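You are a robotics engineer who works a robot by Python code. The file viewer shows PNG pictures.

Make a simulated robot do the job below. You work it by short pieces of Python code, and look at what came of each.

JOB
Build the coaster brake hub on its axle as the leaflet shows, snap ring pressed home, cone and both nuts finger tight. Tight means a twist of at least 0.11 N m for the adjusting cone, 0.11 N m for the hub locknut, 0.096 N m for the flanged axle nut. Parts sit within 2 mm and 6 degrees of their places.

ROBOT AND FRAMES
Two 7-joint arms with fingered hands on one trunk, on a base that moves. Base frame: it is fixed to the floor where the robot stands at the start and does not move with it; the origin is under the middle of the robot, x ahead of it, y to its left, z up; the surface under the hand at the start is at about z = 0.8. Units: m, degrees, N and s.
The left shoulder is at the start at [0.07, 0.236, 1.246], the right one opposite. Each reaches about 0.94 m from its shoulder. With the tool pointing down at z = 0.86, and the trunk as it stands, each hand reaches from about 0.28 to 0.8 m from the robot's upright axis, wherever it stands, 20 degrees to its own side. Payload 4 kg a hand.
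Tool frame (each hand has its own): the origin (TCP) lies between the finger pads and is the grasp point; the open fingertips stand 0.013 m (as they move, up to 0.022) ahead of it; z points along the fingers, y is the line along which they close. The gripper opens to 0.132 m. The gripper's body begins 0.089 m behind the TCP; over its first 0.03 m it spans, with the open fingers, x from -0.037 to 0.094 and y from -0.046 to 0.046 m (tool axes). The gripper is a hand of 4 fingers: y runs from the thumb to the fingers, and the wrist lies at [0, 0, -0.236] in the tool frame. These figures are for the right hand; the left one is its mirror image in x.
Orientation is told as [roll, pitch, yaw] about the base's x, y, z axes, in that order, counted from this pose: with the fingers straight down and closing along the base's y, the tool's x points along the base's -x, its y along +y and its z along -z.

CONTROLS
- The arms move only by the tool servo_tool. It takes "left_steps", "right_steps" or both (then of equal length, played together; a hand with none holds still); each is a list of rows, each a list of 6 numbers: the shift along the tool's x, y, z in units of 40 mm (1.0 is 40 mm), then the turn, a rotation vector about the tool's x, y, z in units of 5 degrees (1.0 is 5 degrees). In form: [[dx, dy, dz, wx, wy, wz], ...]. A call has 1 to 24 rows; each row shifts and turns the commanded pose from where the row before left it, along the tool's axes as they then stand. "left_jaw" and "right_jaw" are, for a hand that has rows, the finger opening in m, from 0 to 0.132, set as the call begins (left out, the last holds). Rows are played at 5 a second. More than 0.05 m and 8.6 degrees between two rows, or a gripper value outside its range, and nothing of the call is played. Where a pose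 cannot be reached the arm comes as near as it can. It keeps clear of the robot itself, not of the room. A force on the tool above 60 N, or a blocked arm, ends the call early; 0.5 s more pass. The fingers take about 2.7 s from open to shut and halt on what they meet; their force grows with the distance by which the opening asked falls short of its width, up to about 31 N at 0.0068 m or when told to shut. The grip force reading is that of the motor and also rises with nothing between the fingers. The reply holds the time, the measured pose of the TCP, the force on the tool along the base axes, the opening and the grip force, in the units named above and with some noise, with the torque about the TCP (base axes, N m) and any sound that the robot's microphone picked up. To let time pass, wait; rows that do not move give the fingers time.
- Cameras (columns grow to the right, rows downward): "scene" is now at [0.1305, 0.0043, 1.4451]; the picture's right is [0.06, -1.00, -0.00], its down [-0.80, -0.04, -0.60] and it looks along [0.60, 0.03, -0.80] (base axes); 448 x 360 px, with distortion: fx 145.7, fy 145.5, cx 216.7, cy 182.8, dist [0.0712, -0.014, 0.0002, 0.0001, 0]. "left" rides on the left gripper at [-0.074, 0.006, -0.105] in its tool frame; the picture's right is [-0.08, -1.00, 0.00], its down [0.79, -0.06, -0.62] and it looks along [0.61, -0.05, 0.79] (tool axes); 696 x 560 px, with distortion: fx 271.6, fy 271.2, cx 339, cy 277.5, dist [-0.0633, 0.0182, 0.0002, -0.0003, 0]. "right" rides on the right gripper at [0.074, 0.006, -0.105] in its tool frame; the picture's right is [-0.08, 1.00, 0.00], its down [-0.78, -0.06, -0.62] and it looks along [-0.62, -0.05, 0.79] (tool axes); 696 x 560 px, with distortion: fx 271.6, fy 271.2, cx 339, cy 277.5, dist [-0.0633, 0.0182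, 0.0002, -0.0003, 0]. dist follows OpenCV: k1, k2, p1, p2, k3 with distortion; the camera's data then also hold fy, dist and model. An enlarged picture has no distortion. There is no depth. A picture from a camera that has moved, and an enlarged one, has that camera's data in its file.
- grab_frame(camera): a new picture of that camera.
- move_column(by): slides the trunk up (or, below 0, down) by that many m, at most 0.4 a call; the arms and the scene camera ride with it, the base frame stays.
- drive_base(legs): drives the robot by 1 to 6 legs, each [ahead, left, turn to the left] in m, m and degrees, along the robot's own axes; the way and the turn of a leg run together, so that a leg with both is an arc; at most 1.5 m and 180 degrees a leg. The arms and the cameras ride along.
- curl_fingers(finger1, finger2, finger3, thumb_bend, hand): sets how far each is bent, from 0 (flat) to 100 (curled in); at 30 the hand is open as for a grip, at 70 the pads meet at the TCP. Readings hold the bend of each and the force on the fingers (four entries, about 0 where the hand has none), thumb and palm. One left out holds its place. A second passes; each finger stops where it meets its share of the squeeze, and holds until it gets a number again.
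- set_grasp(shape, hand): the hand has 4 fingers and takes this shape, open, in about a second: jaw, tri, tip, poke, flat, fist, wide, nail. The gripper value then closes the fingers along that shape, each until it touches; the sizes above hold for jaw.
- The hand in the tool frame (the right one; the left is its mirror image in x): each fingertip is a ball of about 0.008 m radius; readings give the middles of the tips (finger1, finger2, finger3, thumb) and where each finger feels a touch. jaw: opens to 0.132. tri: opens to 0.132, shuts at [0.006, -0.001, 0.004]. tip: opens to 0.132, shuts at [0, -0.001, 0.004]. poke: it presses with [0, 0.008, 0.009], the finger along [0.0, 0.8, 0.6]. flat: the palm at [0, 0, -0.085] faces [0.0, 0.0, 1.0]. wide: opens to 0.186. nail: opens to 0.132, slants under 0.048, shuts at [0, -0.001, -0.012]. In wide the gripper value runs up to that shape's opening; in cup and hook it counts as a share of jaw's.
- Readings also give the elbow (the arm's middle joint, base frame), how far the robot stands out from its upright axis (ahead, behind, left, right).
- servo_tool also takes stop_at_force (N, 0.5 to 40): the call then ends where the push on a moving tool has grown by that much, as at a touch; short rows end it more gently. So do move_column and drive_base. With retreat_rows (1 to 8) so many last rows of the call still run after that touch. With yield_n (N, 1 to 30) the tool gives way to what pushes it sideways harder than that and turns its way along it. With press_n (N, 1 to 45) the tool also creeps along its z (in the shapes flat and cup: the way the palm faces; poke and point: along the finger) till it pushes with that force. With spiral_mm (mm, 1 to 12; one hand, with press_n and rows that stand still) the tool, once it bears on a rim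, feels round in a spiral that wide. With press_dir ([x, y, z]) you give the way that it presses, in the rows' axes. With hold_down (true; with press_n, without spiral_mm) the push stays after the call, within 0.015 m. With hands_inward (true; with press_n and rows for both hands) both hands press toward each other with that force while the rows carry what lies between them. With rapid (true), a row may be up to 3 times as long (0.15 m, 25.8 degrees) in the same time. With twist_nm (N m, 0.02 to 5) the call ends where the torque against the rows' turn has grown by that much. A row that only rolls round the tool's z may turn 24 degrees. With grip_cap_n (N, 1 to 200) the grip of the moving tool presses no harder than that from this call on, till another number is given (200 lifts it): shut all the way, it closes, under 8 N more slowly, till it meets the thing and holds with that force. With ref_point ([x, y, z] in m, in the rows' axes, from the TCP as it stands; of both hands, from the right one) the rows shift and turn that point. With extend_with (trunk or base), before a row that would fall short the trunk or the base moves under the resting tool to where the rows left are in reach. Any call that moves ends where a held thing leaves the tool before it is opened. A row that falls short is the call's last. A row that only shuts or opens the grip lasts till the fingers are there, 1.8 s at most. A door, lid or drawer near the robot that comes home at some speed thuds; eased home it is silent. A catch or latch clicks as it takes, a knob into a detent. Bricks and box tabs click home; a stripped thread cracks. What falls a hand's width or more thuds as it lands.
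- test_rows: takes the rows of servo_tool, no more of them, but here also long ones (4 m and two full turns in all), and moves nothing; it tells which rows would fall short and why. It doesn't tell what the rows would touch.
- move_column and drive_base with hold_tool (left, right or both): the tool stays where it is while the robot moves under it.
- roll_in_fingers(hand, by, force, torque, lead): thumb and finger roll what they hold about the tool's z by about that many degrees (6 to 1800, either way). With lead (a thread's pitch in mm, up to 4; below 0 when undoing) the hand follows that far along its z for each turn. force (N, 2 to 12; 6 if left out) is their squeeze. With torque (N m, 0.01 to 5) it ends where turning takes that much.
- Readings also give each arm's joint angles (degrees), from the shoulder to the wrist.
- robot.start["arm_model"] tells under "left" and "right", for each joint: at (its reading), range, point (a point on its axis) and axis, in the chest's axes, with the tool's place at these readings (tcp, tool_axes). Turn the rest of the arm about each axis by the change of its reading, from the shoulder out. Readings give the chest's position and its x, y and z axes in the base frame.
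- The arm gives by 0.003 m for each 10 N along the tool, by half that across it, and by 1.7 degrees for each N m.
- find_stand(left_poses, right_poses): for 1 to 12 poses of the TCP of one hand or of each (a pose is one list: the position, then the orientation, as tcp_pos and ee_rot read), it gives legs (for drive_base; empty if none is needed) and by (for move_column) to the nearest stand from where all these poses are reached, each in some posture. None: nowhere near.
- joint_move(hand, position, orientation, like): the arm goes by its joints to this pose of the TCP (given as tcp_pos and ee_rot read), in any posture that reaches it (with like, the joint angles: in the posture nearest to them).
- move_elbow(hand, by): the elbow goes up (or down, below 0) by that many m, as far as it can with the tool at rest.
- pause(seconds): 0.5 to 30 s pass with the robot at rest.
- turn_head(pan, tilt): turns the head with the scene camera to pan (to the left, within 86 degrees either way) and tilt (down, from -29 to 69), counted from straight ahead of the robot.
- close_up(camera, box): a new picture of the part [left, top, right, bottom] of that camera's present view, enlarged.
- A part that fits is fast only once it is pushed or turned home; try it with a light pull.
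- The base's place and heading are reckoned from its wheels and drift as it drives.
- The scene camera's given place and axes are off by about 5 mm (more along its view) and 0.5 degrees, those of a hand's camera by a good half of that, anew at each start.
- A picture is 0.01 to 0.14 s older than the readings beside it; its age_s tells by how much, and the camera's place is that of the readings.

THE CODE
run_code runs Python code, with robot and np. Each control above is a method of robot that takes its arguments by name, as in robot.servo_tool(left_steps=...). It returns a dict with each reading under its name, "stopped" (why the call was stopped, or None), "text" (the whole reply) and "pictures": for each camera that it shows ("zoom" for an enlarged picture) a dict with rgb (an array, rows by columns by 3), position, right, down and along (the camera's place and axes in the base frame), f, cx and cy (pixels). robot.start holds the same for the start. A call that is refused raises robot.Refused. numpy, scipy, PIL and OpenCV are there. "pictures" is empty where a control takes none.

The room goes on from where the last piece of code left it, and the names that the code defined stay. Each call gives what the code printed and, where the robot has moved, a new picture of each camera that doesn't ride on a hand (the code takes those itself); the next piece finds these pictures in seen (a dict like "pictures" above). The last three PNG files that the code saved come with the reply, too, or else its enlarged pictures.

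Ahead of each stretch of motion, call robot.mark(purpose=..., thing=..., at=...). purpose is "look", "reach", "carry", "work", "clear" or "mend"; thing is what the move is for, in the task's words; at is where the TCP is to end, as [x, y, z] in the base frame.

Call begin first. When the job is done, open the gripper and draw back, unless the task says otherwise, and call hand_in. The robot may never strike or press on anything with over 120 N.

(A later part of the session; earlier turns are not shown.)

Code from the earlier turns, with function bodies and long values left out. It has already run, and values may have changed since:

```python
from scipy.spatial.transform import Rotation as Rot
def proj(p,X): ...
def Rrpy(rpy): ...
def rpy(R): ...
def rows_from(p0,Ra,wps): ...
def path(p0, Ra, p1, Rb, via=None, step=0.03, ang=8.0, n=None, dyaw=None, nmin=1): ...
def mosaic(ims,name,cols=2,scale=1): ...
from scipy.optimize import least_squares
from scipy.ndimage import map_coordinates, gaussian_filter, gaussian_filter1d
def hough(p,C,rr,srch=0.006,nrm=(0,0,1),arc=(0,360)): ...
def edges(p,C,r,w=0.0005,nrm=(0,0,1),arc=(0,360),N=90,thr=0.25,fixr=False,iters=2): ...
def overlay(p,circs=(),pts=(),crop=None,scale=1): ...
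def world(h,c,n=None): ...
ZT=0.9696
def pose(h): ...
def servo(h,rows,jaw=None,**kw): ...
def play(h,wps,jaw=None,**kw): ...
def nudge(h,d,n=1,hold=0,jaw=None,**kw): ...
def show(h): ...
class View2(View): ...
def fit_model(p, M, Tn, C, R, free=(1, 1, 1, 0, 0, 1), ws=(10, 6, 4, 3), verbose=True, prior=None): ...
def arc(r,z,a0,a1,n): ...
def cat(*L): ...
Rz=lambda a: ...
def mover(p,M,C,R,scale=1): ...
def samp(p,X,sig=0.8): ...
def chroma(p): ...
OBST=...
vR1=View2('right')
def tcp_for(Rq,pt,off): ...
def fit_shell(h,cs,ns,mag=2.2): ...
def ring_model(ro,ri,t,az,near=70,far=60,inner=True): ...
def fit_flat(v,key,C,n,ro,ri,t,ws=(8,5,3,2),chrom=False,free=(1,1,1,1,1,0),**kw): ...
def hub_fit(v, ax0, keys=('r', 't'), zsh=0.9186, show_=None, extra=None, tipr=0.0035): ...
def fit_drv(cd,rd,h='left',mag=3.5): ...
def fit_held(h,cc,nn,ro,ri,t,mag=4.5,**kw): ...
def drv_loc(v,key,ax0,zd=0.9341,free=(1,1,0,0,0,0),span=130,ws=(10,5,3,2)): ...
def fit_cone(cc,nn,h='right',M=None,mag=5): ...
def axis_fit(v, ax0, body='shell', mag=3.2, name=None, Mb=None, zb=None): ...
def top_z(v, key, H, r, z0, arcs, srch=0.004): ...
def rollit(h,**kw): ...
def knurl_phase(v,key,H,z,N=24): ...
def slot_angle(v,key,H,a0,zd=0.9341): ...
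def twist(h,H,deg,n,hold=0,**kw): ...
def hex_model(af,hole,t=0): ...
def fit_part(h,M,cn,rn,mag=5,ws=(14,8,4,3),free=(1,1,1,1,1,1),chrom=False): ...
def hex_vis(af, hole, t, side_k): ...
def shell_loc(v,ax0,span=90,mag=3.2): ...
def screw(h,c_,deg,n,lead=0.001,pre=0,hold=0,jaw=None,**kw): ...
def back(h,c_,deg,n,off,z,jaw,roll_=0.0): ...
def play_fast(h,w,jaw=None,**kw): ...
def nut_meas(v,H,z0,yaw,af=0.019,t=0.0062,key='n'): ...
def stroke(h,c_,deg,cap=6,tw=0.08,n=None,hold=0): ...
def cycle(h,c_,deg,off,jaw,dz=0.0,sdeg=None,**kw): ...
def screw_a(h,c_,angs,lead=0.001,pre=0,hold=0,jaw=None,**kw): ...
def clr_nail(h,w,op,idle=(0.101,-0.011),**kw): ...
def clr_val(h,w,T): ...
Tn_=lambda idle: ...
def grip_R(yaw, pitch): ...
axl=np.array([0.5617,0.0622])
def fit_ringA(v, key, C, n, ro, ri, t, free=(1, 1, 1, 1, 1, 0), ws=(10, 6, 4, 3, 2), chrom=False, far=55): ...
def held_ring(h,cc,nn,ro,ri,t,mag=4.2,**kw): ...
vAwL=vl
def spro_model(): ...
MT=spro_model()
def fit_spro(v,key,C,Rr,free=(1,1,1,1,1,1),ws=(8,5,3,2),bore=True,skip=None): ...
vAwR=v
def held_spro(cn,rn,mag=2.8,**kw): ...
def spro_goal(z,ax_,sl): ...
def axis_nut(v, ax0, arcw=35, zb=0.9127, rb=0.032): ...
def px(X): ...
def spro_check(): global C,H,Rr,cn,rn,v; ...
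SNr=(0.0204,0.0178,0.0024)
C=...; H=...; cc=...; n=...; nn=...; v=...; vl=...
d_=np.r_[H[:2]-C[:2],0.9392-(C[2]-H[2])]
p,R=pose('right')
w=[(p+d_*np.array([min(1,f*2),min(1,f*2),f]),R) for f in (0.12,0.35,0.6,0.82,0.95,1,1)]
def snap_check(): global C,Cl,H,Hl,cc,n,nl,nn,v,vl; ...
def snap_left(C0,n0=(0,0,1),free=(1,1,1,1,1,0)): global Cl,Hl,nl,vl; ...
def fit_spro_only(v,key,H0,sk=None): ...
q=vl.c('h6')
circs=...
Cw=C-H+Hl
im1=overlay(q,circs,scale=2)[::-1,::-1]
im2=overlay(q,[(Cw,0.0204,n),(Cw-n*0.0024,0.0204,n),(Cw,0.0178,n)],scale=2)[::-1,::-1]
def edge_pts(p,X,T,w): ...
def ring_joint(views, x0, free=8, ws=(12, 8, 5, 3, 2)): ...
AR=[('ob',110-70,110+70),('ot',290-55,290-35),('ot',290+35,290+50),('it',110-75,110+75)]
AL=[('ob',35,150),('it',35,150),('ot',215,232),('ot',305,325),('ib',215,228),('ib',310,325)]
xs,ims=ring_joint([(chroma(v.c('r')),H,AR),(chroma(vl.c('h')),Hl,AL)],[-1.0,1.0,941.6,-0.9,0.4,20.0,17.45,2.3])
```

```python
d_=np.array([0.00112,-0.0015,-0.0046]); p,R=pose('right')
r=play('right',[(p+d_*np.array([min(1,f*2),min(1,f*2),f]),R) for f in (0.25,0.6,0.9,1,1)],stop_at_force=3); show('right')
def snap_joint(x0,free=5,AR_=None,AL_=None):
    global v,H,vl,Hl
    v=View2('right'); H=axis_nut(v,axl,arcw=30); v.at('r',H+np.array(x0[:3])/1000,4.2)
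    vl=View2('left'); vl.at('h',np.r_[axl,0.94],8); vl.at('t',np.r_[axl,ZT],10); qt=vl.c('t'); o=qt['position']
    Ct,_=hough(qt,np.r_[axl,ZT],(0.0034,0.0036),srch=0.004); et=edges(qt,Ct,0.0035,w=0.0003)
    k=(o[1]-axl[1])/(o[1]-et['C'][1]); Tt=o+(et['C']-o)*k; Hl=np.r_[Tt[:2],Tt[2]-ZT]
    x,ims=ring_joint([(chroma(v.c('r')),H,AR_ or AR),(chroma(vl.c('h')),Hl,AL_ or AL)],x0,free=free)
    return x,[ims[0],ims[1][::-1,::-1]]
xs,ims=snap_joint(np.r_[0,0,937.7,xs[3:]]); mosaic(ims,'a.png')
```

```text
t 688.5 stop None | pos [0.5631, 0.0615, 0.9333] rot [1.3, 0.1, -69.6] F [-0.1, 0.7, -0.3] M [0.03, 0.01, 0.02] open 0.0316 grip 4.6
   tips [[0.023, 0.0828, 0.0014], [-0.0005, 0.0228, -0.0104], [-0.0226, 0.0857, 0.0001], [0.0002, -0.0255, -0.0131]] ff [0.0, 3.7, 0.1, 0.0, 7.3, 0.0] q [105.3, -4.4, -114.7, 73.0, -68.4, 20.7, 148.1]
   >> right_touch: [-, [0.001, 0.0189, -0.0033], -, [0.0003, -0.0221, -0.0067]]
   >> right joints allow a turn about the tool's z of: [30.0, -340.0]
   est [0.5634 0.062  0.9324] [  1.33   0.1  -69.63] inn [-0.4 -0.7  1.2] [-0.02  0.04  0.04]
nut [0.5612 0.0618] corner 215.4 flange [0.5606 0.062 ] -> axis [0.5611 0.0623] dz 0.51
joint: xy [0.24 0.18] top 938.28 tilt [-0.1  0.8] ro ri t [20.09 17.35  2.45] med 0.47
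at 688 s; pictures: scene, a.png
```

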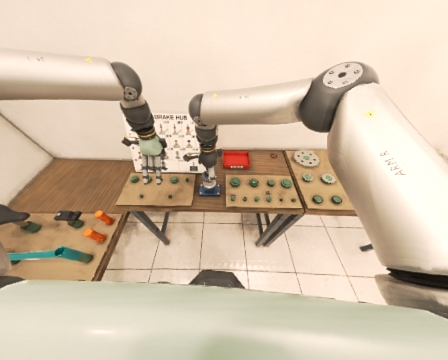

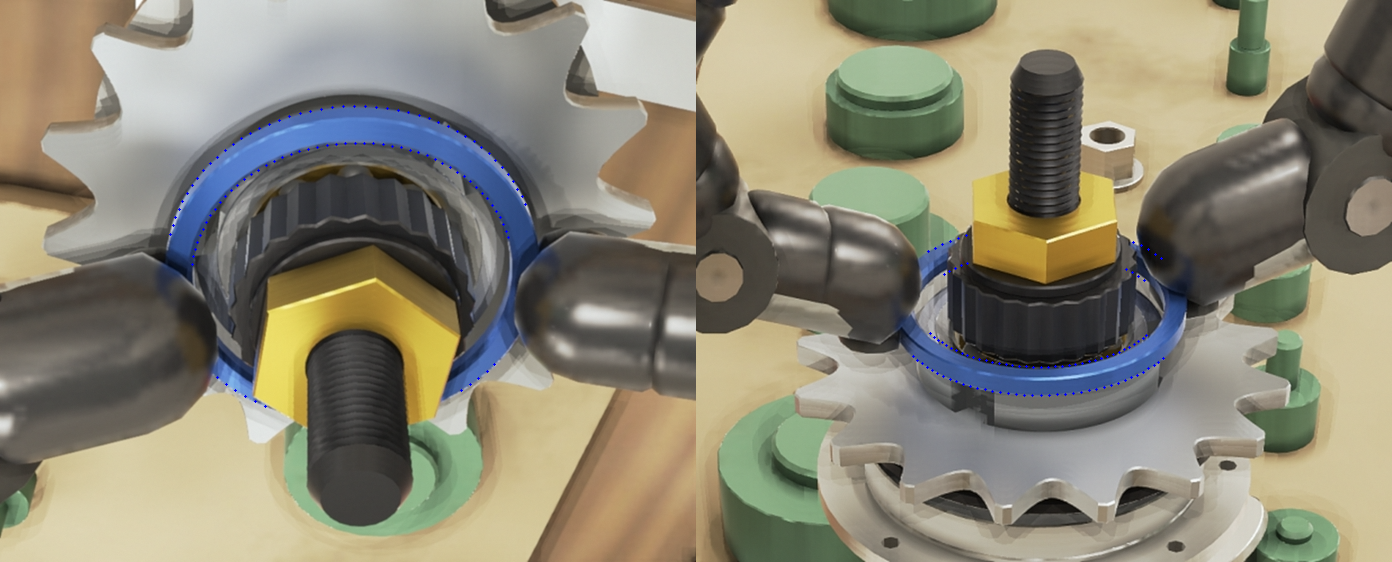

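```python
p,R=pose('right'); w=[(p+[-0.0002,-0.00015,-dz],R) for dz in (0.0005,0.0013,0.0021,0.0029,0.0037,0.0045,0.0053)]
r=play('right',w,stop_at_force=2.5); show('right')
dzm=(pose('right')[0][2]-p[2])*1000
AL2=[('ob',35,150),('it',35,150)]; AR2=[('ob',40,180),('it',35,185),('ot',235,250)]
xs,ims=snap_joint(np.r_[0,0,xs[2]+dzm,xs[3:]],AL_=AL2,AR_=AR2); mosaic(ims,'a.png')
```

```text
t 690.2 stop None | pos [0.5648, 0.0621, 0.9283] rot [1.4, 0.1, -69.6] F [-0.8, 0.3, -0.4] M [0.03, -0.03, -0.01] open 0.0316 grip 5.0
   tips [[0.023, 0.0828, 0.0014], [-0.0005, 0.0228, -0.0104], [-0.0226, 0.0857, 0.0001], [0.0002, -0.0255, -0.0131]] ff [0.0, 3.7, 0.1, 0.0, 7.6, 0.0] q [104.8, -4.5, -114.9, 72.8, -68.1, 20.3, 148.0]
   >> right_touch: [-, [0.0008, 0.0192, -0.0034], -, [-0.0001, -0.0224, -0.0061]]
   >> right joints allow a turn about the tool's z of: [30.0, -340.0]
   est [0.5636 0.062  0.9275] [  1.35   0.1  -69.62] inn [1.5 0.1 1. ] [ 0.03 -0.07  0.03]
nut [0.5612 0.0618] corner 215.6 flange [0.5615 0.0625] -> axis [0.5609 0.0626] dz 0.95
joint: xy [ 0.61 -0.87] top 932.27 tilt [1.3 0.4] ro ri t [20.09 17.35  2.45] med 0.46
at 690 s; pictures: scene, a.png
```

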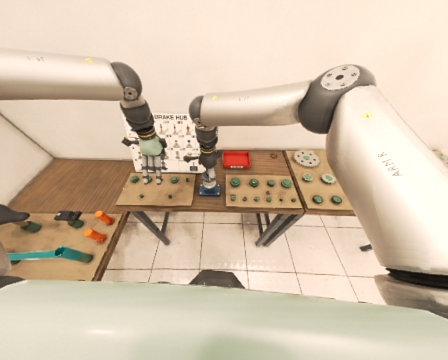

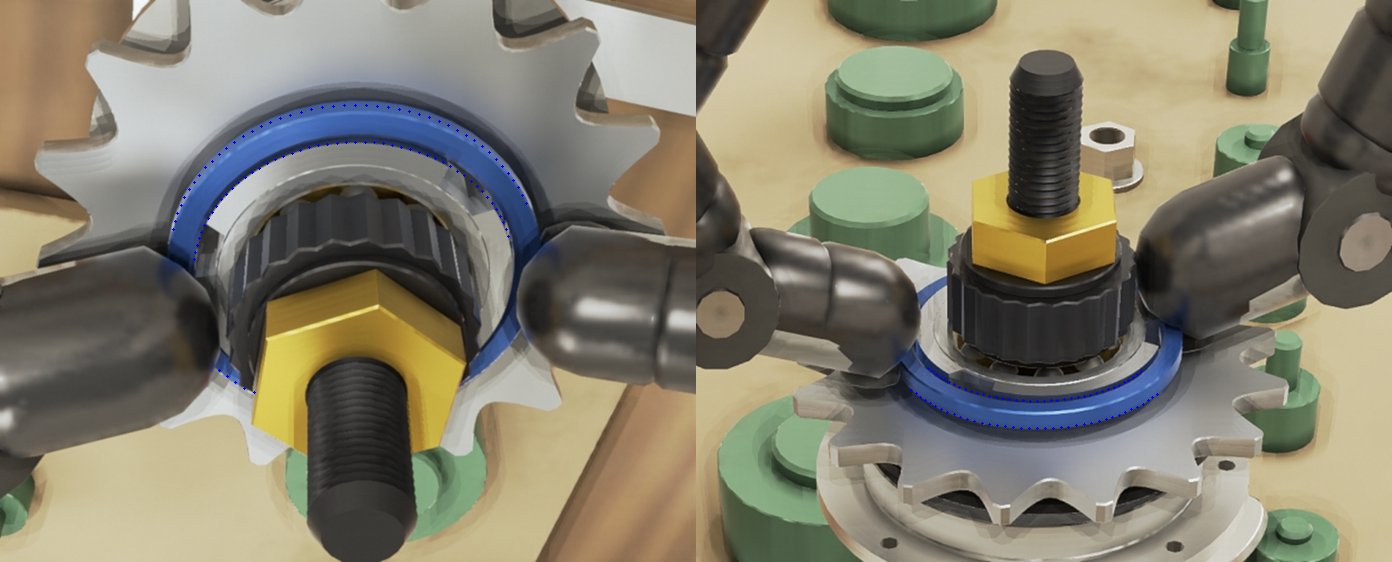

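```python
robot.mark(purpose='work',thing='snap ring',at=[0.5635,0.062,0.925])
p,R=pose('right'); w=[(p+[0,0,-dz],R) for dz in (0.0005,0.001,0.0015,0.002,0.0025)]
r=play('right',w+[w[-1]]*2,stop_at_force=4); show('right')
def snap_side(z0,tag=''):
    global vl,Hl
    vl=View2('left'); vl.at('h',np.r_[axl,0.935],10); vl.at('t',np.r_[axl,ZT],10); qt=vl.c('t'); o=qt['position']
    Ct,_=hough(qt,np.r_[axl,ZT],(0.0034,0.0036),srch=0.004); et=edges(qt,Ct,0.0035,w=0.0003)
    k=(o[1]-axl[1])/(o[1]-et['C'][1]); Tt=o+(et['C']-o)*k; Hl=np.r_[Tt[:2],Tt[2]-ZT]
    q=chroma(vl.c('h')); M=cat(arc(0.0201,-0.00245,40,140,36))
    Cl,Rl_=fit_model(q,*M,Hl+[0,0,z0],np.eye(3),free=(1,0,1,0,1,0),ws=(18,10,5,3,2),verbose=False)
    print(tag,'near side: top',round(Cl[2]-Hl[2],5),'x',round((Cl[0]-Hl[0])*1000,2),'tilt about y',round(np.degrees(np.arcsin(Rl_[0,2])),1))
    return mover(vl.c('h'),M[0],Cl,Rl_)[::-1,::-1]
im=snap_side(0.9315); v=View2('right'); v.at('r',np.r_[axl,0.932],4.2); mosaic([v.z['r'],im],'a.png')
```

```text
t 691.8 stop None | pos [0.5638, 0.0613, 0.927] rot [1.4, 0.1, -69.6] F [-0.9, 0.0, 3.5] M [-0.02, 0.03, 0.02] open 0.032 grip 5.3
   tips [[0.023, 0.0828, 0.0014], [-0.0005, 0.0227, -0.0117], [-0.0226, 0.0857, 0.0001], [0.0002, -0.0255, -0.0131]] ff [0.0, 4.1, 0.0, 0.1, 5.8, 0.0] q [104.6, -4.5, -114.9, 72.6, -68.1, 20.2, 147.9]
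   >> right_touch: [-, [0.0009, 0.0182, -0.0051], -, [0.0009, -0.0213, -0.0049]]
   >> right joints allow a turn about the tool's z of: [30.0, -340.0]
   >> heard: snap
   est [0.5636 0.062  0.9254] [  1.38   0.11 -69.64] inn [ 0.2 -0.8  1.9] [-0.   -0.03  0.05]
 near side: top 0.93254 x 0.03 tilt about y 0.7
at 692 s; pictures: scene, a.png
```

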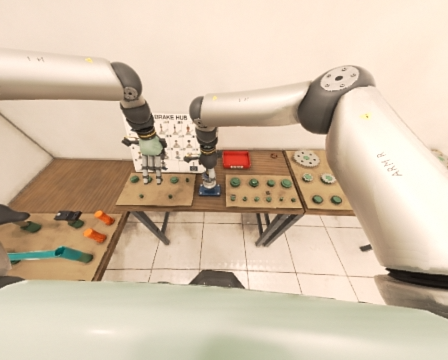

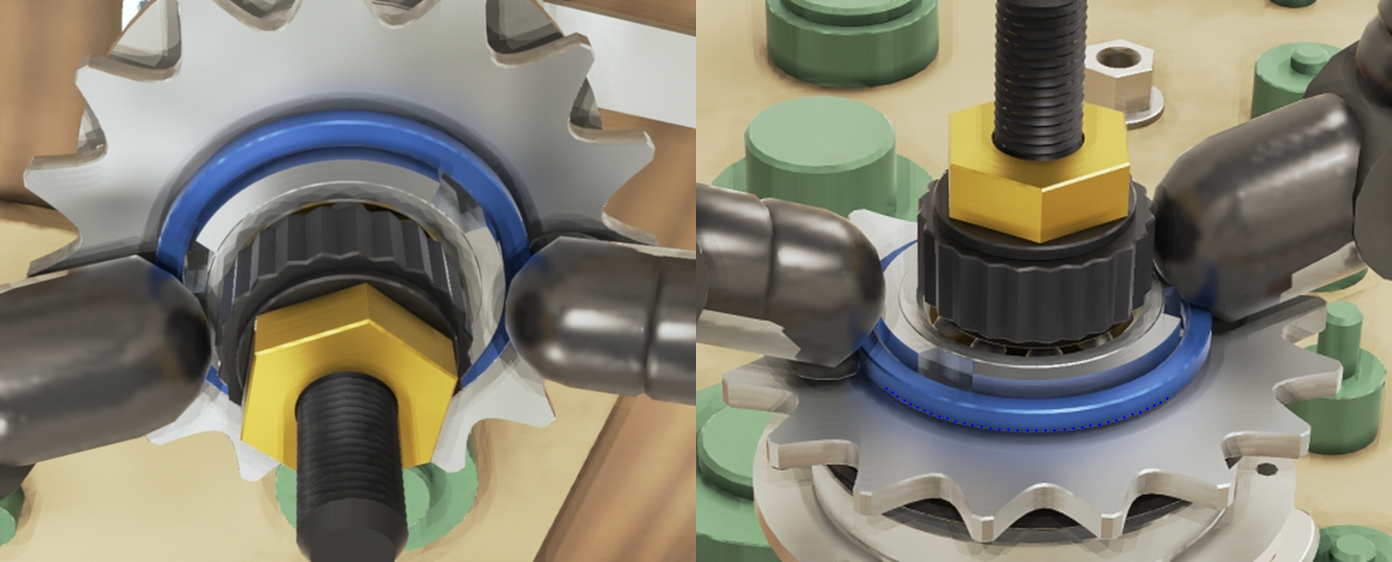

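```python
p,R=pose('right'); r=play('right',[(p+[0,0,0.0012],R),(p+[0,0,0.002],R),(p+[0,0,0.002],R),(p+[0,0,0.002],R)],0.041); show('right')
im=snap_side(0.9315); v=View2('right'); v.at('r',np.r_[axl,0.932],4.2)
vl.at('h2',np.r_[axl+[0,0.019],0.931],22)
mosaic([v.z['r'],im,vl.z['h2']['rgb'][::-1,::-1]],'a.png')
```

```text
t 693.1 stop None | pos [0.5634, 0.0612, 0.9273] rot [1.4, 0.0, -69.6] F [-0.7, -0.5, 0.1] M [-0.01, 0.01, 0.04] open 0.0392 grip 0.1
   tips [[0.023, 0.0828, 0.0014], [0.0005, 0.0267, -0.0107], [-0.0226, 0.0857, 0.0001], [0.0005, -0.0324, -0.0128]] ff [0.0, 0.0, 0.0, 0.1, 0.0, 0.1] q [104.6, -4.4, -114.9, 72.8, -68.1, 20.2, 148.0]
   >> right joints allow a turn about the tool's z of: [30.0, -340.0]
   est [0.5636 0.0619 0.9276] [  1.37   0.1  -69.63] inn [-0.2 -0.8 -0.3] [-0.11 -0.08  0.04]
 near side: top 0.93249 x 0.45 tilt about y -1.5
at 693 s; pictures: scene, a.png
```

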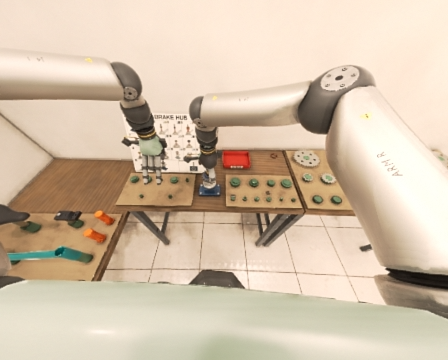

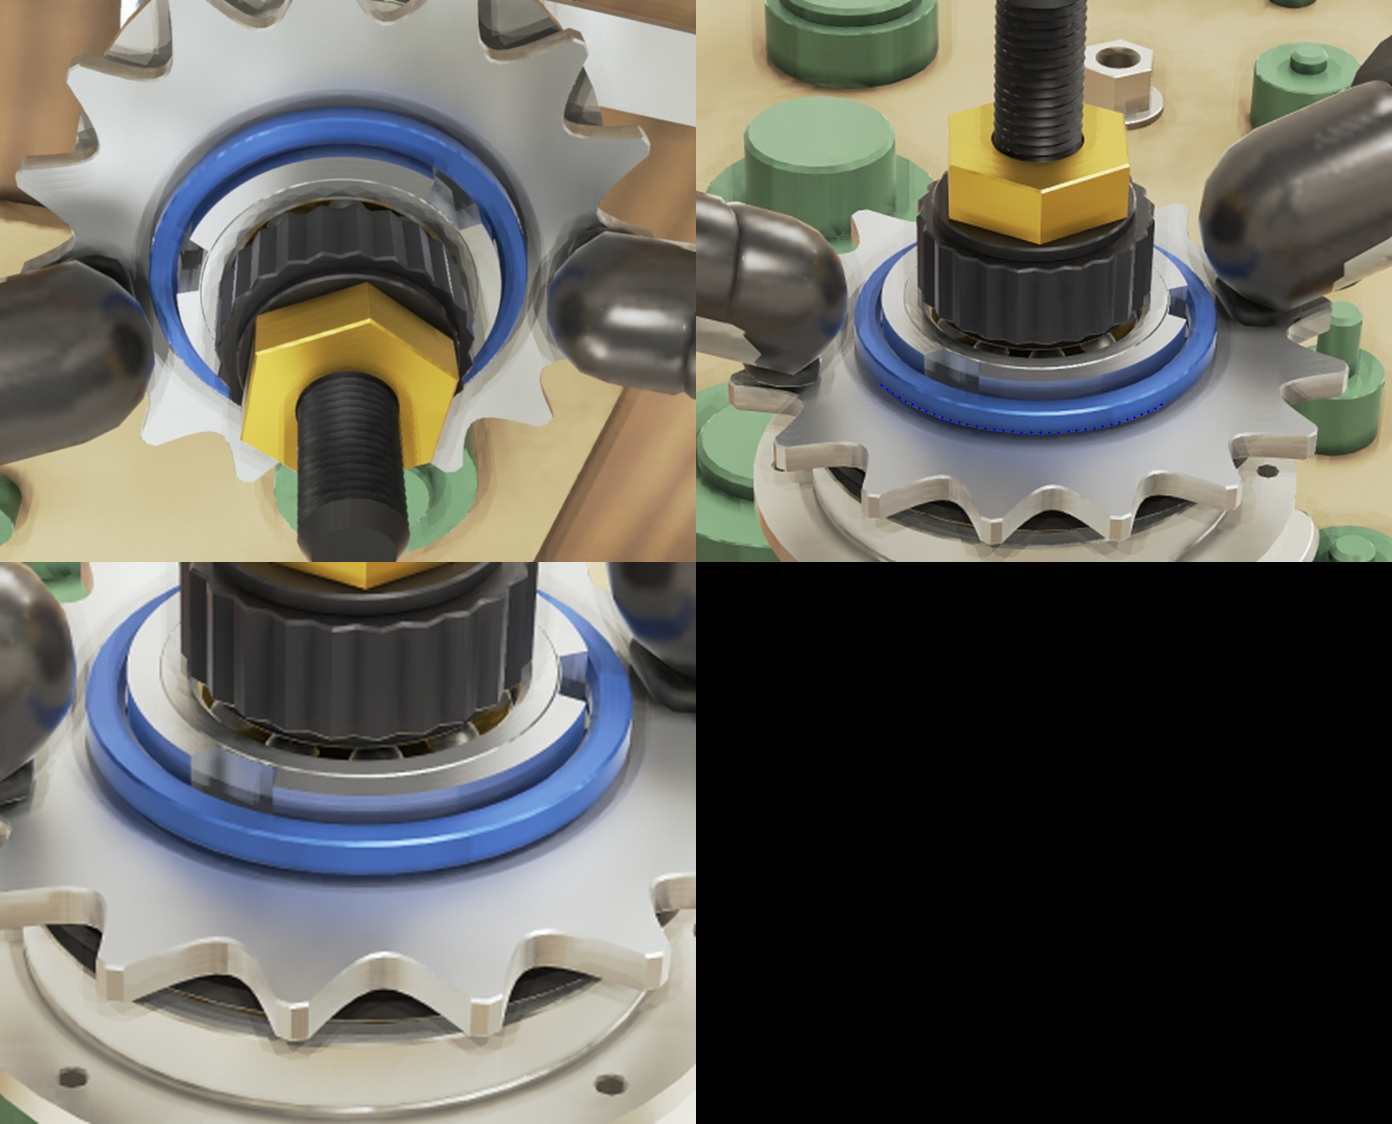

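```python
vl.at('h6',np.r_[axl,0.93],7); q=vl.c('h6')
P_,T_=MT; sc=1/1.0115*1.0; sc=1.0115
best=[]
o=q['position']
for a0 in (26.8,):
    Rr=Rz(a0); k=((P_@Rr.T)[:,1]>0.005)
    for zz in (0.9282,0.929):
        Cs,Rs2=fit_model(q,P_[k]*sc,T_[k],Hl+[0,0,zz],Rr,free=(1,0,1,0,0,1),ws=(5,3,2),verbose=False); print('sprocket top',Cs[2]-Hl[2],'x',Cs[0]-Hl[0],np.degrees(np.arctan2(Rs2[1,0],Rs2[0,0])))
im=mover(q,P_[k]*sc,Cs,Rs2,scale=2)[::-1,::-1]; mosaic([im],'a.png',cols=1)
q2=vl.c('h2')
for nm,r_,z0 in (('driver edge',0.0172,0.9341),('ring inner',0.01735,0.932),('ring outer bottom',0.0201,0.930)):
    print(nm,end=' '); top_z(vl,'h2',Hl,r_,z0,[(80,115)],srch=0.0015)
```

```text
sprocket top 0.9289620209696892 x -0.0005779481853017687 26.823973236985122
sprocket top 0.9289693086439538 x -0.0005330720102719733 26.89016681086845
driver edge z candidates [(0.93305, 5.15), (0.93425, 5.04)]
ring inner z candidates [(0.93075, 6.64), (0.93205, 6.12), (0.93315, 5.16)]
ring outer bottom z candidates [(0.92995, 6.11), (0.9289, 5.44)]
at 693 s; pictures: a.png
```

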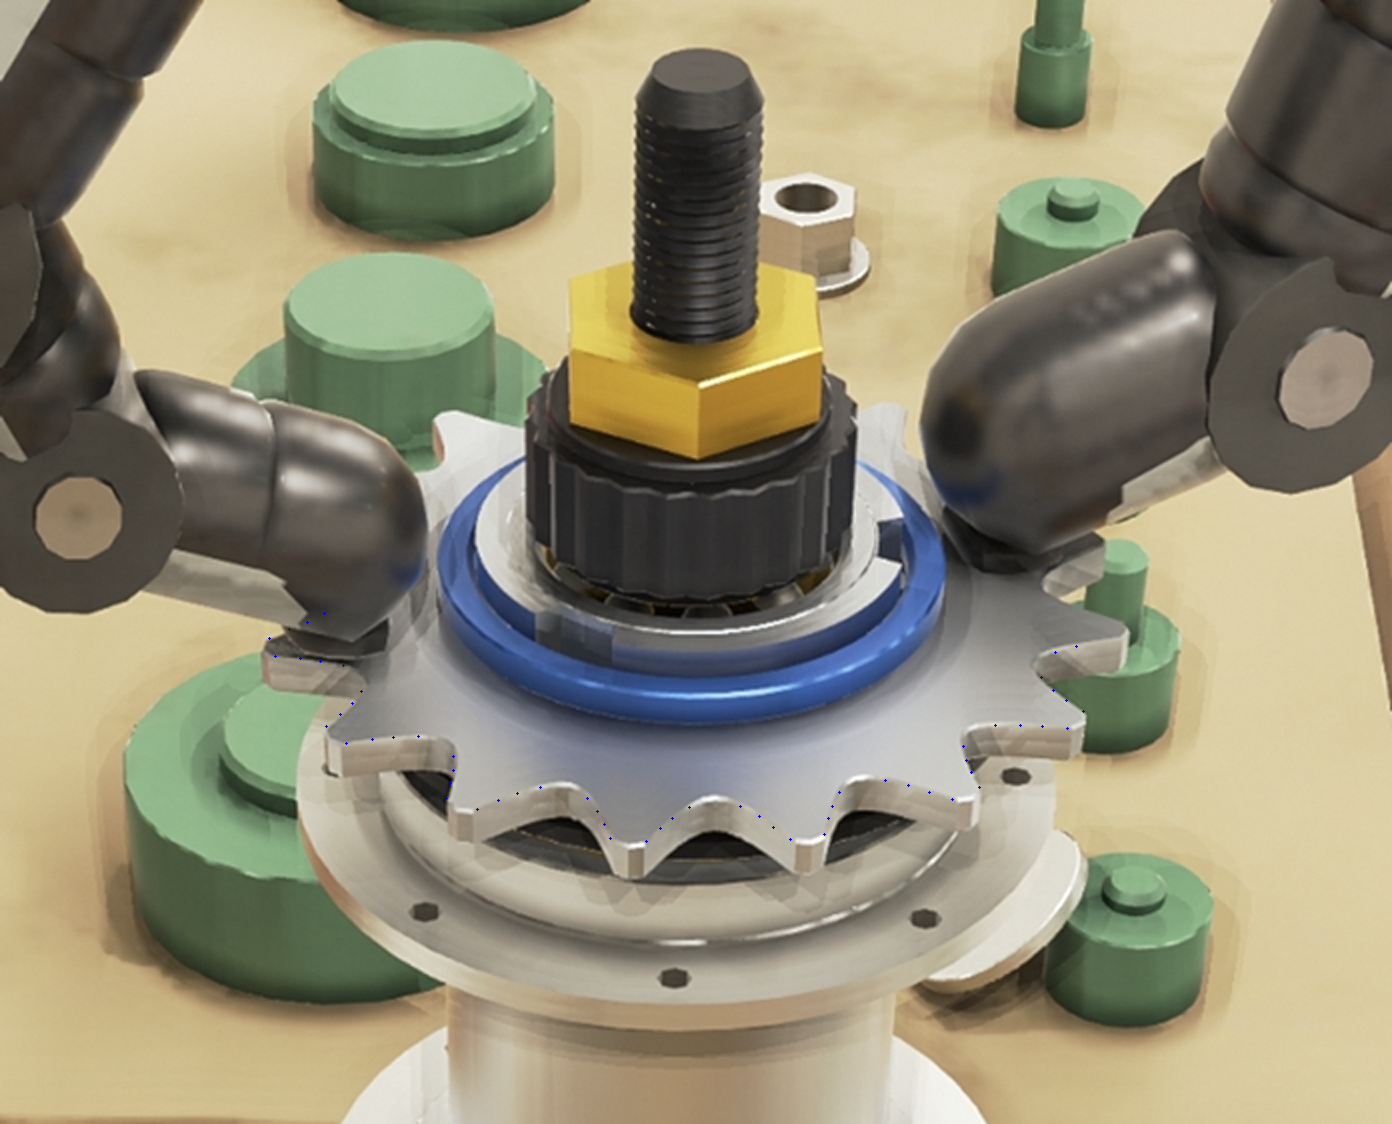

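```python
r=servo('right',[np.zeros(6)]*3,0.028,grip_cap_n=5); show('right')
r=nudge('right',[0,0,0.0012],2,hold=4); show('right')
im=snap_side(0.9325,'pulled'); mosaic([im],'a.png',cols=1)
```

```text
t 694.6 stop None | pos [0.5634, 0.0622, 0.9269] rot [1.3, 0.1, -69.6] F [-2.1, -1.4, 1.4] M [0.0, 0.01, 0.01] open 0.0343 grip 4.9
   tips [[0.0238, 0.0882, -0.0011], [0.0003, 0.0237, -0.0113], [-0.0232, 0.0852, -0.0006], [0.0002, -0.0276, -0.013]] ff [0.0, 2.9, 0.0, 0.0, 5.2, 0.1] q [104.6, -4.5, -114.8, 72.7, -68.2, 20.3, 147.9]
   >> right_touch: [-, [0.001, 0.0191, -0.004], -, [0.0006, -0.022, -0.0047]]
   >> right joints allow a turn about the tool's z of: [30.0, -340.0]
   est [0.5635 0.0619 0.9274] [  1.33   0.11 -69.62] inn [-0.2  0.3 -0.6] [-0.03  0.04  0.03]
t 695.9 stop None | pos [0.5634, 0.0621, 0.9272] rot [1.4, 0.1, -69.6] F [-1.4, -0.2, -0.1] M [0.02, -0.02, 0.01] open 0.0337 grip 5.2
   tips [[0.024, 0.0833, 0.0009], [0.0003, 0.0237, -0.0113], [-0.0228, 0.083, 0.0014], [0.0003, -0.0284, -0.0123]] ff [0.0, 2.6, 0.0, 0.0, 3.8, 0.1] q [104.7, -4.4, -114.8, 72.9, -68.2, 20.2, 148.0]
   >> right_touch: [-, [0.0005, 0.0193, -0.0036], -, [0.0009, -0.0216, -0.0048]]
   >> right joints allow a turn about the tool's z of: [30.0, -340.0]
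   est [0.5635 0.062  0.9284] [  1.35   0.11 -69.61] inn [-0.1  0.2 -1.4] [ 0.01 -0.07  0.02]
pulled near side: top 0.93231 x 0.08 tilt about y 0.7
at 696 s; pictures: scene, a.png
```

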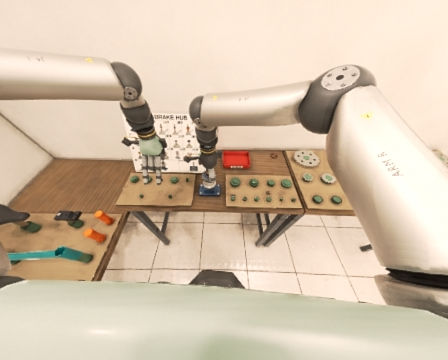

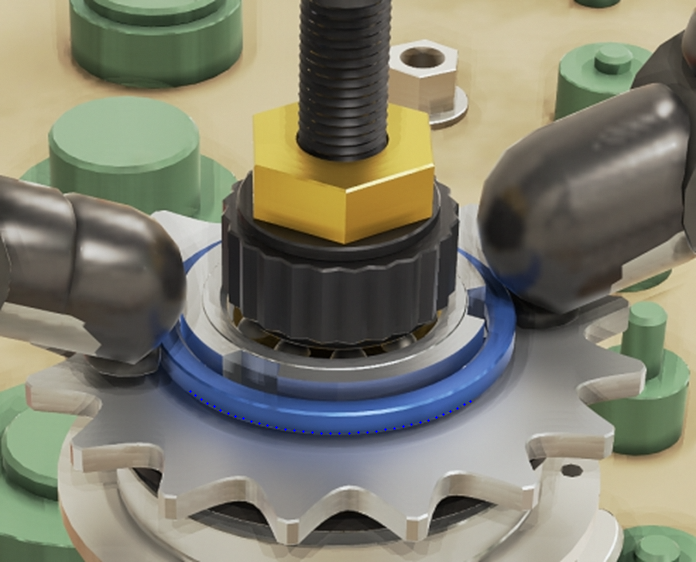

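```python
r=nudge('right',[0,0,0.0014],2,hold=4); show('right')
im=snap_side(0.9325,'pulled'); mosaic([im],'a.png',cols=1)
```

```text
t 697.2 stop None | pos [0.5635, 0.0614, 0.9287] rot [1.3, 0.0, -69.6] F [-0.6, -1.0, -2.8] M [-0.02, 0.0, 0.04] open 0.0328 grip 4.8
   tips [[0.024, 0.0833, 0.0009], [0.0003, 0.0237, -0.0113], [-0.023, 0.0814, 0.0014], [0.0003, -0.0284, -0.0123]] ff [0.0, 3.1, 0.1, 0.1, 4.3, 0.1] q [104.8, -4.3, -114.7, 72.9, -68.3, 20.2, 148.0]
   >> right_touch: [-, [0.0023, 0.0187, -0.0031], -, [0.001, -0.0224, -0.0045]]
   >> right joints allow a turn about the tool's z of: [30.0, -340.0]
   est [0.5635 0.0619 0.9296] [  1.34   0.07 -69.61] inn [-0.  -0.6 -1.1] [-0.12  0.01  0.01]
pulled near side: top 0.93249 x 0.25 tilt about y 0.6
at 697 s; pictures: scene, a.png
```

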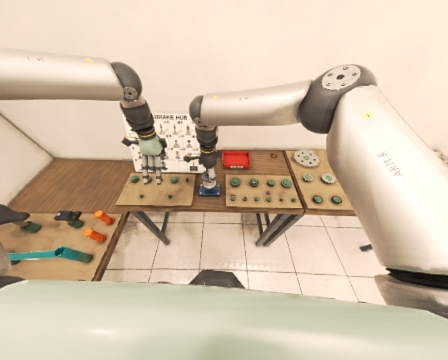

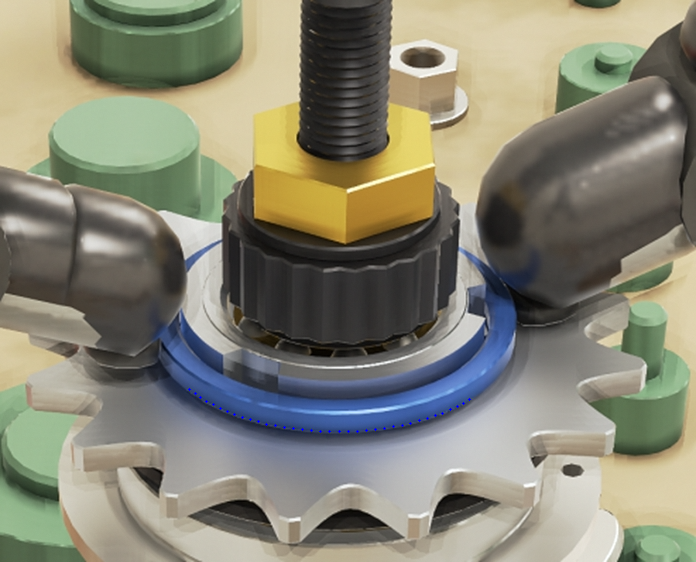

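```python
v=View2('right'); v.at('aw',[0.527,-0.059,0.817],8); vAw3=v
mosaic([vAwR.z['aw'],vAwL.z['aw'],v.z['aw'],vR1.z['awash']],'a.png')
for vv_,k in ((vAwR,'aw'),(vAwL,'aw'),(v,'aw'),(vR1,'awash')): print(vv_.c(k)['position'])
```

```text
[ 0.5441 -0.0429  0.9372]
[0.574  0.1355 1.0679]
[0.5389 0.1302 1.0343]
[ 0.3987 -0.0693  1.1267]
at 697 s; pictures: a.png
```

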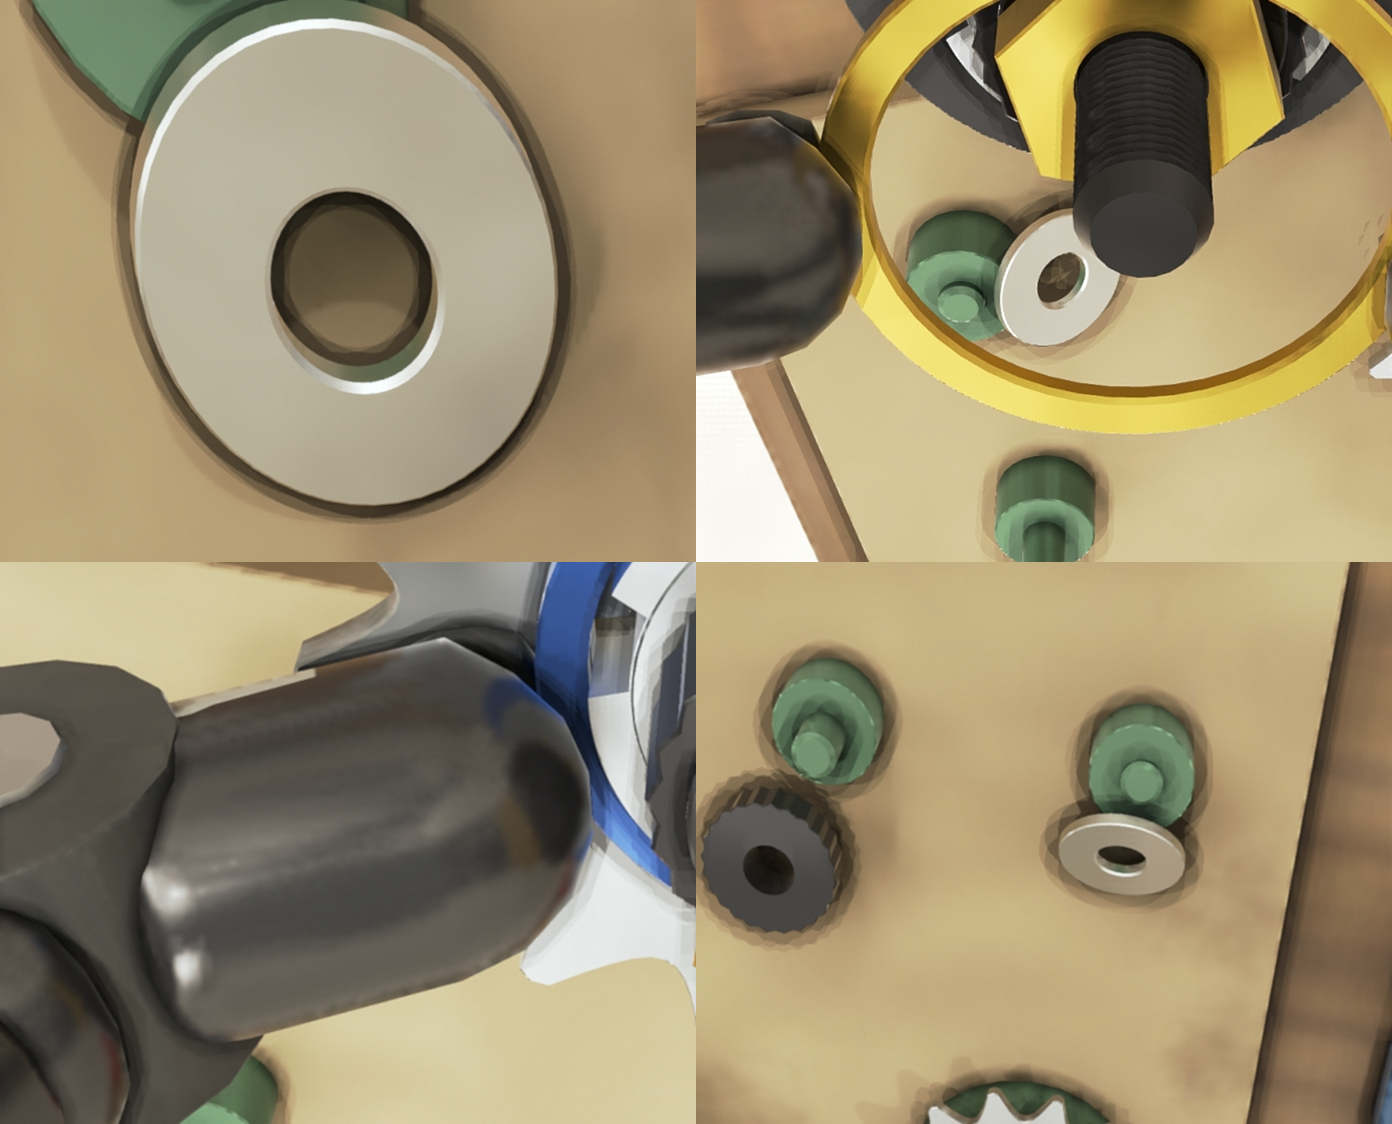

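```python
def ray(q,uv): d=q['along']+q['right']*(uv[0]-q['cx'])/q['f']+q['down']*(uv[1]-q['cy'])/q['f']; return q['position'],d/np.linalg.norm(d)
Q=[vAwR.c('aw'),vAwL.c('aw'),vR1.c('awash')]; UV=[(352,278),(1063-696,278),(1122-696,858-562)]
A=np.zeros((3,3)); b=np.zeros(3)
for q,uv in zip(Q,UV):
    o,d=ray(q,uv); M=np.eye(3)-np.outer(d,d); A+=M; b+=M@o
AW=np.linalg.solve(A,b); print(AW,[np.linalg.norm(np.cross(AW-ray(q,uv)[0],ray(q,uv)[1])).round(4) for q,uv in zip(Q,UV)])
ims=[]
for q,uv,vv_,k in zip(Q,UV,(vAwR,vAwL,vR1),('aw','aw','awash')):
    o,d=ray(q,uv); C0=o+d*((AW-o)@d); n0=np.array([np.sin(np.radians(33))*np.cos(np.radians(-12)),np.sin(np.radians(33))*np.sin(np.radians(-12)),np.cos(np.radians(33))])
    C,n,im=fit_ringA(vv_,k,C0,n0,0.0123,0.0051,0.002,ws=(20,12,6,4,3,2)); ims.append(im)
    print(C,'tilt',np.degrees(np.arccos(n[2])).round(1),'az',np.degrees(np.arctan2(n[1],n[0])).round(1),'low',C[2]-0.0123*np.hypot(n[0],n[1])-0.002*n[2])
mosaic(ims,'a.png')
```

```text
[ 0.5285 -0.0601  0.8164] [np.float64(0.0008), np.float64(0.0009), np.float64(0.0001)]
C [ 0.5288 -0.06    0.8197] rpy [-3.3 37.2 -5.7] med px 0.5 90 / 98
[ 0.5288 -0.06    0.8197] tilt 37.3 az -0.1 low 0.8106668922296758
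C [ 0.5295 -0.0585  0.8189] rpy [-4.2 36.  -6.1] med px 0.05 90 / 98
[ 0.5295 -0.0585  0.8189] tilt 36.3 az 1.1 low 0.8100198811675382
C [ 0.5262 -0.0604  0.8228] rpy [-3.8 36.3 -5.8] med px 0.05 98 / 98
[ 0.5262 -0.0604  0.8228] tilt 36.5 az 0.5 low 0.8138973046024771
at 697 s; pictures: a.png
```

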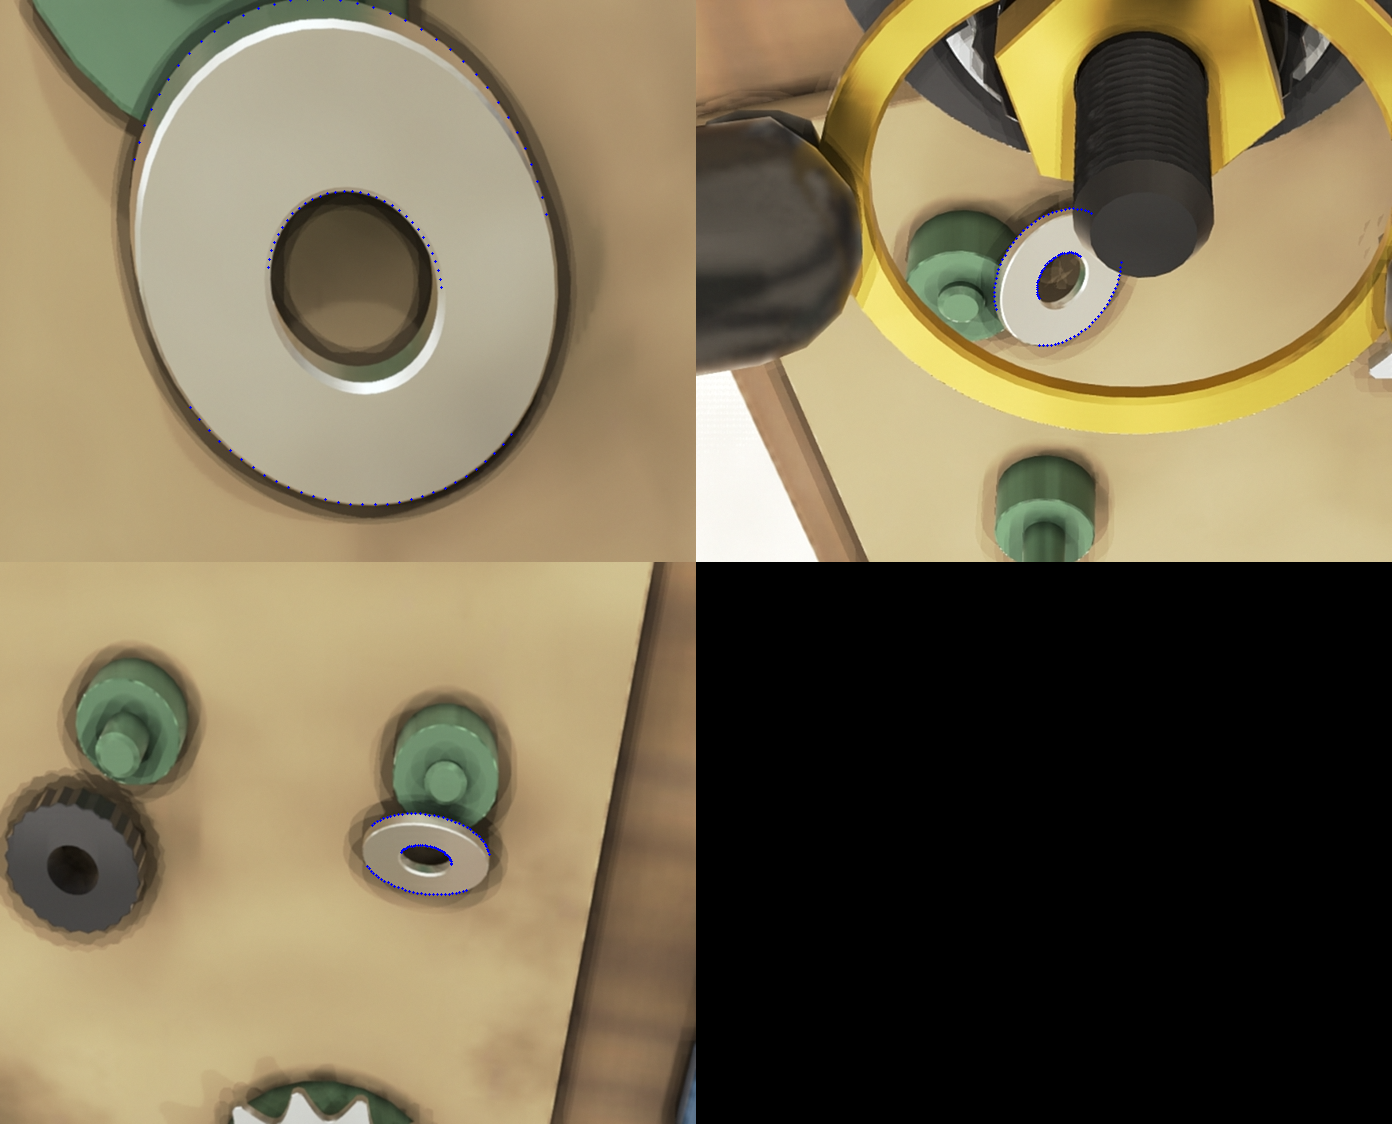

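```python
AW=np.array([0.5285,-0.0600,0.8168]); dn=np.array([np.sin(np.radians(36.5)),0.005,np.cos(np.radians(36.5))]); dn/=np.linalg.norm(dn)
q=vR1.c('awash'); C,r_=hough(q,[0.511,-0.056,0.820],(0.0095,0.0115),srch=0.003,arc=(90,270)); print('stand',C,r_)
C2,r2=hough(q,[0.511,-0.056,0.824],(0.0035,0.0045),srch=0.003); print('pin',C2,r2)
OBST.pop('awash',None); OBST['stA']=('c',C[:2].copy(),r_,0.8,0.8203); OBST['stApin']=('c',C[:2].copy(),0.0042,0.8,0.825)
OBST['sret']=('c',np.array([0.5159,-0.1765]),0.0105,0.8,0.8205); OBST['sretpin']=('c',np.array([0.5159,-0.1765]),0.006,0.8,0.827)
def wash_R(phi,mis,rl=0.8):
    Rb=Rrpy([0,36.5,0.5]); Rq=Rot.from_rotvec(dn*phi,degrees=True).as_matrix()@Rb
    y=Rq[:,1]; s=np.sign(y[1]); Rq=Rot.from_rotvec(-y*s*mis,degrees=True).as_matrix()@Rq
    return Rot.from_rotvec(-Rq[:,0]*rl,degrees=True).as_matrix()@Rq
op=0.022; TT=lambda idle,op=0.022:[[0.023,*idle],[0,op/2+0.0075,-0.0105],[-0.023,*idle],[0,-op/2-0.0095,-0.0125]]
for mis in (6,14):
  for phi in list(range(5,46,5))+list(range(150,196,5)):
    Rq=wash_R(phi,mis); g=tcp_for(Rq,AW,[0,-0.001,-0.0048]); a=clr_val('right',[(g,Rq)],TT((0.101,-0.011)))
    if a[0][0]>-2: print(mis,phi,rpy(Rq).round(0),a[:3],'| curled',clr_val('right',[(g,Rq)],TT((0.085,0.0),0.018))[:2])
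```

```text
stand [ 0.5115 -0.0588  0.82  ] 0.010099999999999996
pin [ 0.5103 -0.0587  0.824 ] 0.0036999999999999997
6 25 [17. 27. 29.] [(0.2, 'thumb', 'matR'), (3.3, 'idle', 'block'), (4.6, 'ftip', 'stA')] | curled [(0.7, 'thumb', 'matR'), (3.6, 'ftip', 'stA')]
6 30 [20. 25. 34.] [(-1.3, 'thumb', 'matR'), (4.0, 'ftip', 'stA'), (6.7, 'thumb', 'table')] | curled [(-0.7, 'thumb', 'matR'), (3.0, 'ftip', 'stA')]
6 150 [ 20. -25. 147.] [(-1.3, 'thumb', 'matR'), (5.7, 'ftip', 'stA'), (6.7, 'thumb', 'table')] | curled [(-0.7, 'thumb', 'matR'), (4.6, 'ftip', 'stA')]
6 155 [ 17. -27. 152.] [(0.2, 'thumb', 'matR'), (6.4, 'idletip', 'sretpin'), (6.5, 'ftip', 'stA')] | curled [(0.7, 'thumb', 'matR'), (5.3, 'ftip', 'stA')]
6 160 [ 14. -28. 158.] [(1.7, 'ttip', 'matR'), (3.3, 'idletip', 'sretpin'), (5.6, 'idletip', 'sret')] | curled [(2.1, 'ttip', 'matR'), (6.1, 'ftip', 'stA')]
6 165 [ 11. -29. 163.] [(2.7, 'ttip', 'matR'), (3.8, 'idletip', 'sret'), (5.7, 'idletip', 'sretpin')] | curled [(-0.3, 'idletip', 'matR'), (6.9, 'ftip', 'stA')]
6 170 [  8. -30. 169.] [(3.7, 'ttip', 'matR'), (7.5, 'idletip', 'sret'), (9.0, 'ftip', 'stA')] | curled [(-4.9, 'idletip', 'matR'), (3.1, 'idletip', 'table')]
6 175 [  4. -30. 175.] [(1.0, 'idletip', 'matR'), (9.0, 'idletip', 'table'), (9.2, 'ttip', 'stA')] | curled [(-8.0, 'idletip', 'matR'), (-1.5, 'idletip', 'table')]
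14 25 [16. 19. 26.] [(0.9, 'thumb', 'matR'), (4.2, 'ftip', 'stA'), (4.8, 'idle', 'block')] | curled [(1.4, 'thumb', 'matR'), (3.1, 'ftip', 'stA')]
14 30 [19. 18. 31.] [(-0.6, 'thumb', 'matR'), (3.6, 'ftip', 'stA'), (6.9, 'ftip', 'stApin')] | curled [(-0.0, 'thumb', 'matR'), (2.6, 'ftip', 'stA')]
14 150 [ 19. -18. 150.] [(-0.6, 'thumb', 'matR'), (5.3, 'ftip', 'stA'), (7.4, 'thumb', 'table')] | curled [(-0.0, 'thumb', 'matR'), (4.2, 'ftip', 'stA')]
14 155 [ 16. -19. 155.] [(0.9, 'thumb', 'matR'), (6.0, 'ftip', 'stA'), (8.9, 'thumb', 'table')] | curled [(1.4, 'thumb', 'matR'), (4.9, 'ftip', 'stA')]
14 160 [ 13. -20. 160.] [(2.1, 'ttip', 'matR'), (5.9, 'idletip', 'sretpin'), (6.8, 'ftip', 'stA')] | curled [(2.5, 'ttip', 'matR'), (5.6, 'ftip', 'stA')]
14 165 [ 10. -21. 165.] [(3.1, 'ttip', 'matR'), (6.5, 'idletip', 'sret'), (7.0, 'idletip', 'sretpin')] | curled [(2.4, 'idletip', 'matR'), (6.4, 'ftip', 'stA')]
14 170 [  7. -22. 170.] [(4.1, 'ttip', 'matR'), (8.5, 'ftip', 'stA'), (8.7, 'idletip', 'sret')] | curled [(-2.3, 'idletip', 'matR'), (5.7, 'idletip', 'table')]
14 175 [  4. -22. 175.] [(4.3, 'idletip', 'matR'), (8.6, 'ttip', 'stA'), (10.2, 'idletip', 'sretpin')] | curled [(-6.8, 'idletip', 'matR'), (1.2, 'idletip', 'table')]
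14 180 [   1.  -23. -180.] [(-1.0, 'idletip', 'matR'), (2.8, 'idletip', 'sretpin'), (5.0, 'idletip', 'sret')] | curled [(-8.0, 'idletip', 'matR'), (-3.4, 'idletip', 'table')]
at 697 s; pictures: none, as the robot has not moved
```

```python
OBST['hubsnap']=('c',np.array([0.5616,0.0613]),0.0203,0.925,0.9325); OBST['snap']=('c',np.array([0.6192,-0.2611]),0.0195,0.8,0.824)
Rw=wash_R(166,12); g=tcp_for(Rw,AW,[0,-0.001,-0.0048]); hv=g-Rw[:,2]*0.022; print(rpy(Rw),g,hv)
p,R=pose('right'); r0=rpy(R); r1=rpy(Rw)
up=[(p+[0,0,-0.0005],R),(p+[0,0,0.006],R),(p+[0,0,0.024],R),(p+[0,0,0.046],R)]
pw=path(up[-1][0],R,hv,R,via=[p+[-0.003,-0.02,0.07],[0.55,-0.055,0.97],hv-Rw[:,2]*0.035],n=24)
w=[]
for k,(q_,_) in enumerate(pw):
    t=(k+1)/24; s=min(1,t/0.8); s=0.7*s+0.3*(3*s*s-2*s**3); u=np.clip((t-0.3)/0.6,0,1); u=3*u*u-2*u**3
    Rt=Rz(r0[2]+(r1[2]-r0[2])*s)@Rrpy([r0[0]*(1-u)+r1[0]*u,r0[1]*(1-u)+r1[1]*u,0]); w.append((q_,Rt))
clr_nail('right',up[1:],0.044); clr_nail('right',w,0.03,top_=5)
rows=np.array(rows_from(*up[-1],w)); print(abs(rows).max(0).round(2))
rt=robot.test_rows(right_steps=rows_from(p,R,[up[-1]]+w[1::2]+[(g,Rw)])); print(rt['text'])
```

```text
[  9.8035 -23.4202 165.5505] [ 0.5263 -0.0613  0.8126] [ 0.5356 -0.0598  0.8325]
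clear: [('hubsnap', np.float64(6.6), 0, 'ttip'), ('hubcone', np.float64(6.8), 0, 'ttip'), ('hubdrv', np.float64(7.2), 0, 'ttip'), ('hubspro', np.float64(7.9), 0, 'ttip')]
clear: [('hubshell', np.float64(17.5), 21, 'thumb'), ('hubspro', np.float64(19.4), 18, 'thumb'), ('axle', np.float64(19.5), 0, 'ftip'), ('matR', np.float64(21.2), 23, 'ttip'), ('stBpin', np.float64(24.0), 23, 'finger')]
[0.23 0.28 0.3  0.81 0.27 2.82]
every row is in reach
right fingertips at the last pose, as now bent (base frame): [[0.531, -0.147, 0.815], [0.526, -0.084, 0.825], [0.49, -0.135, 0.832], [0.536, -0.033, 0.818]]
at 697 s; pictures: scene
```

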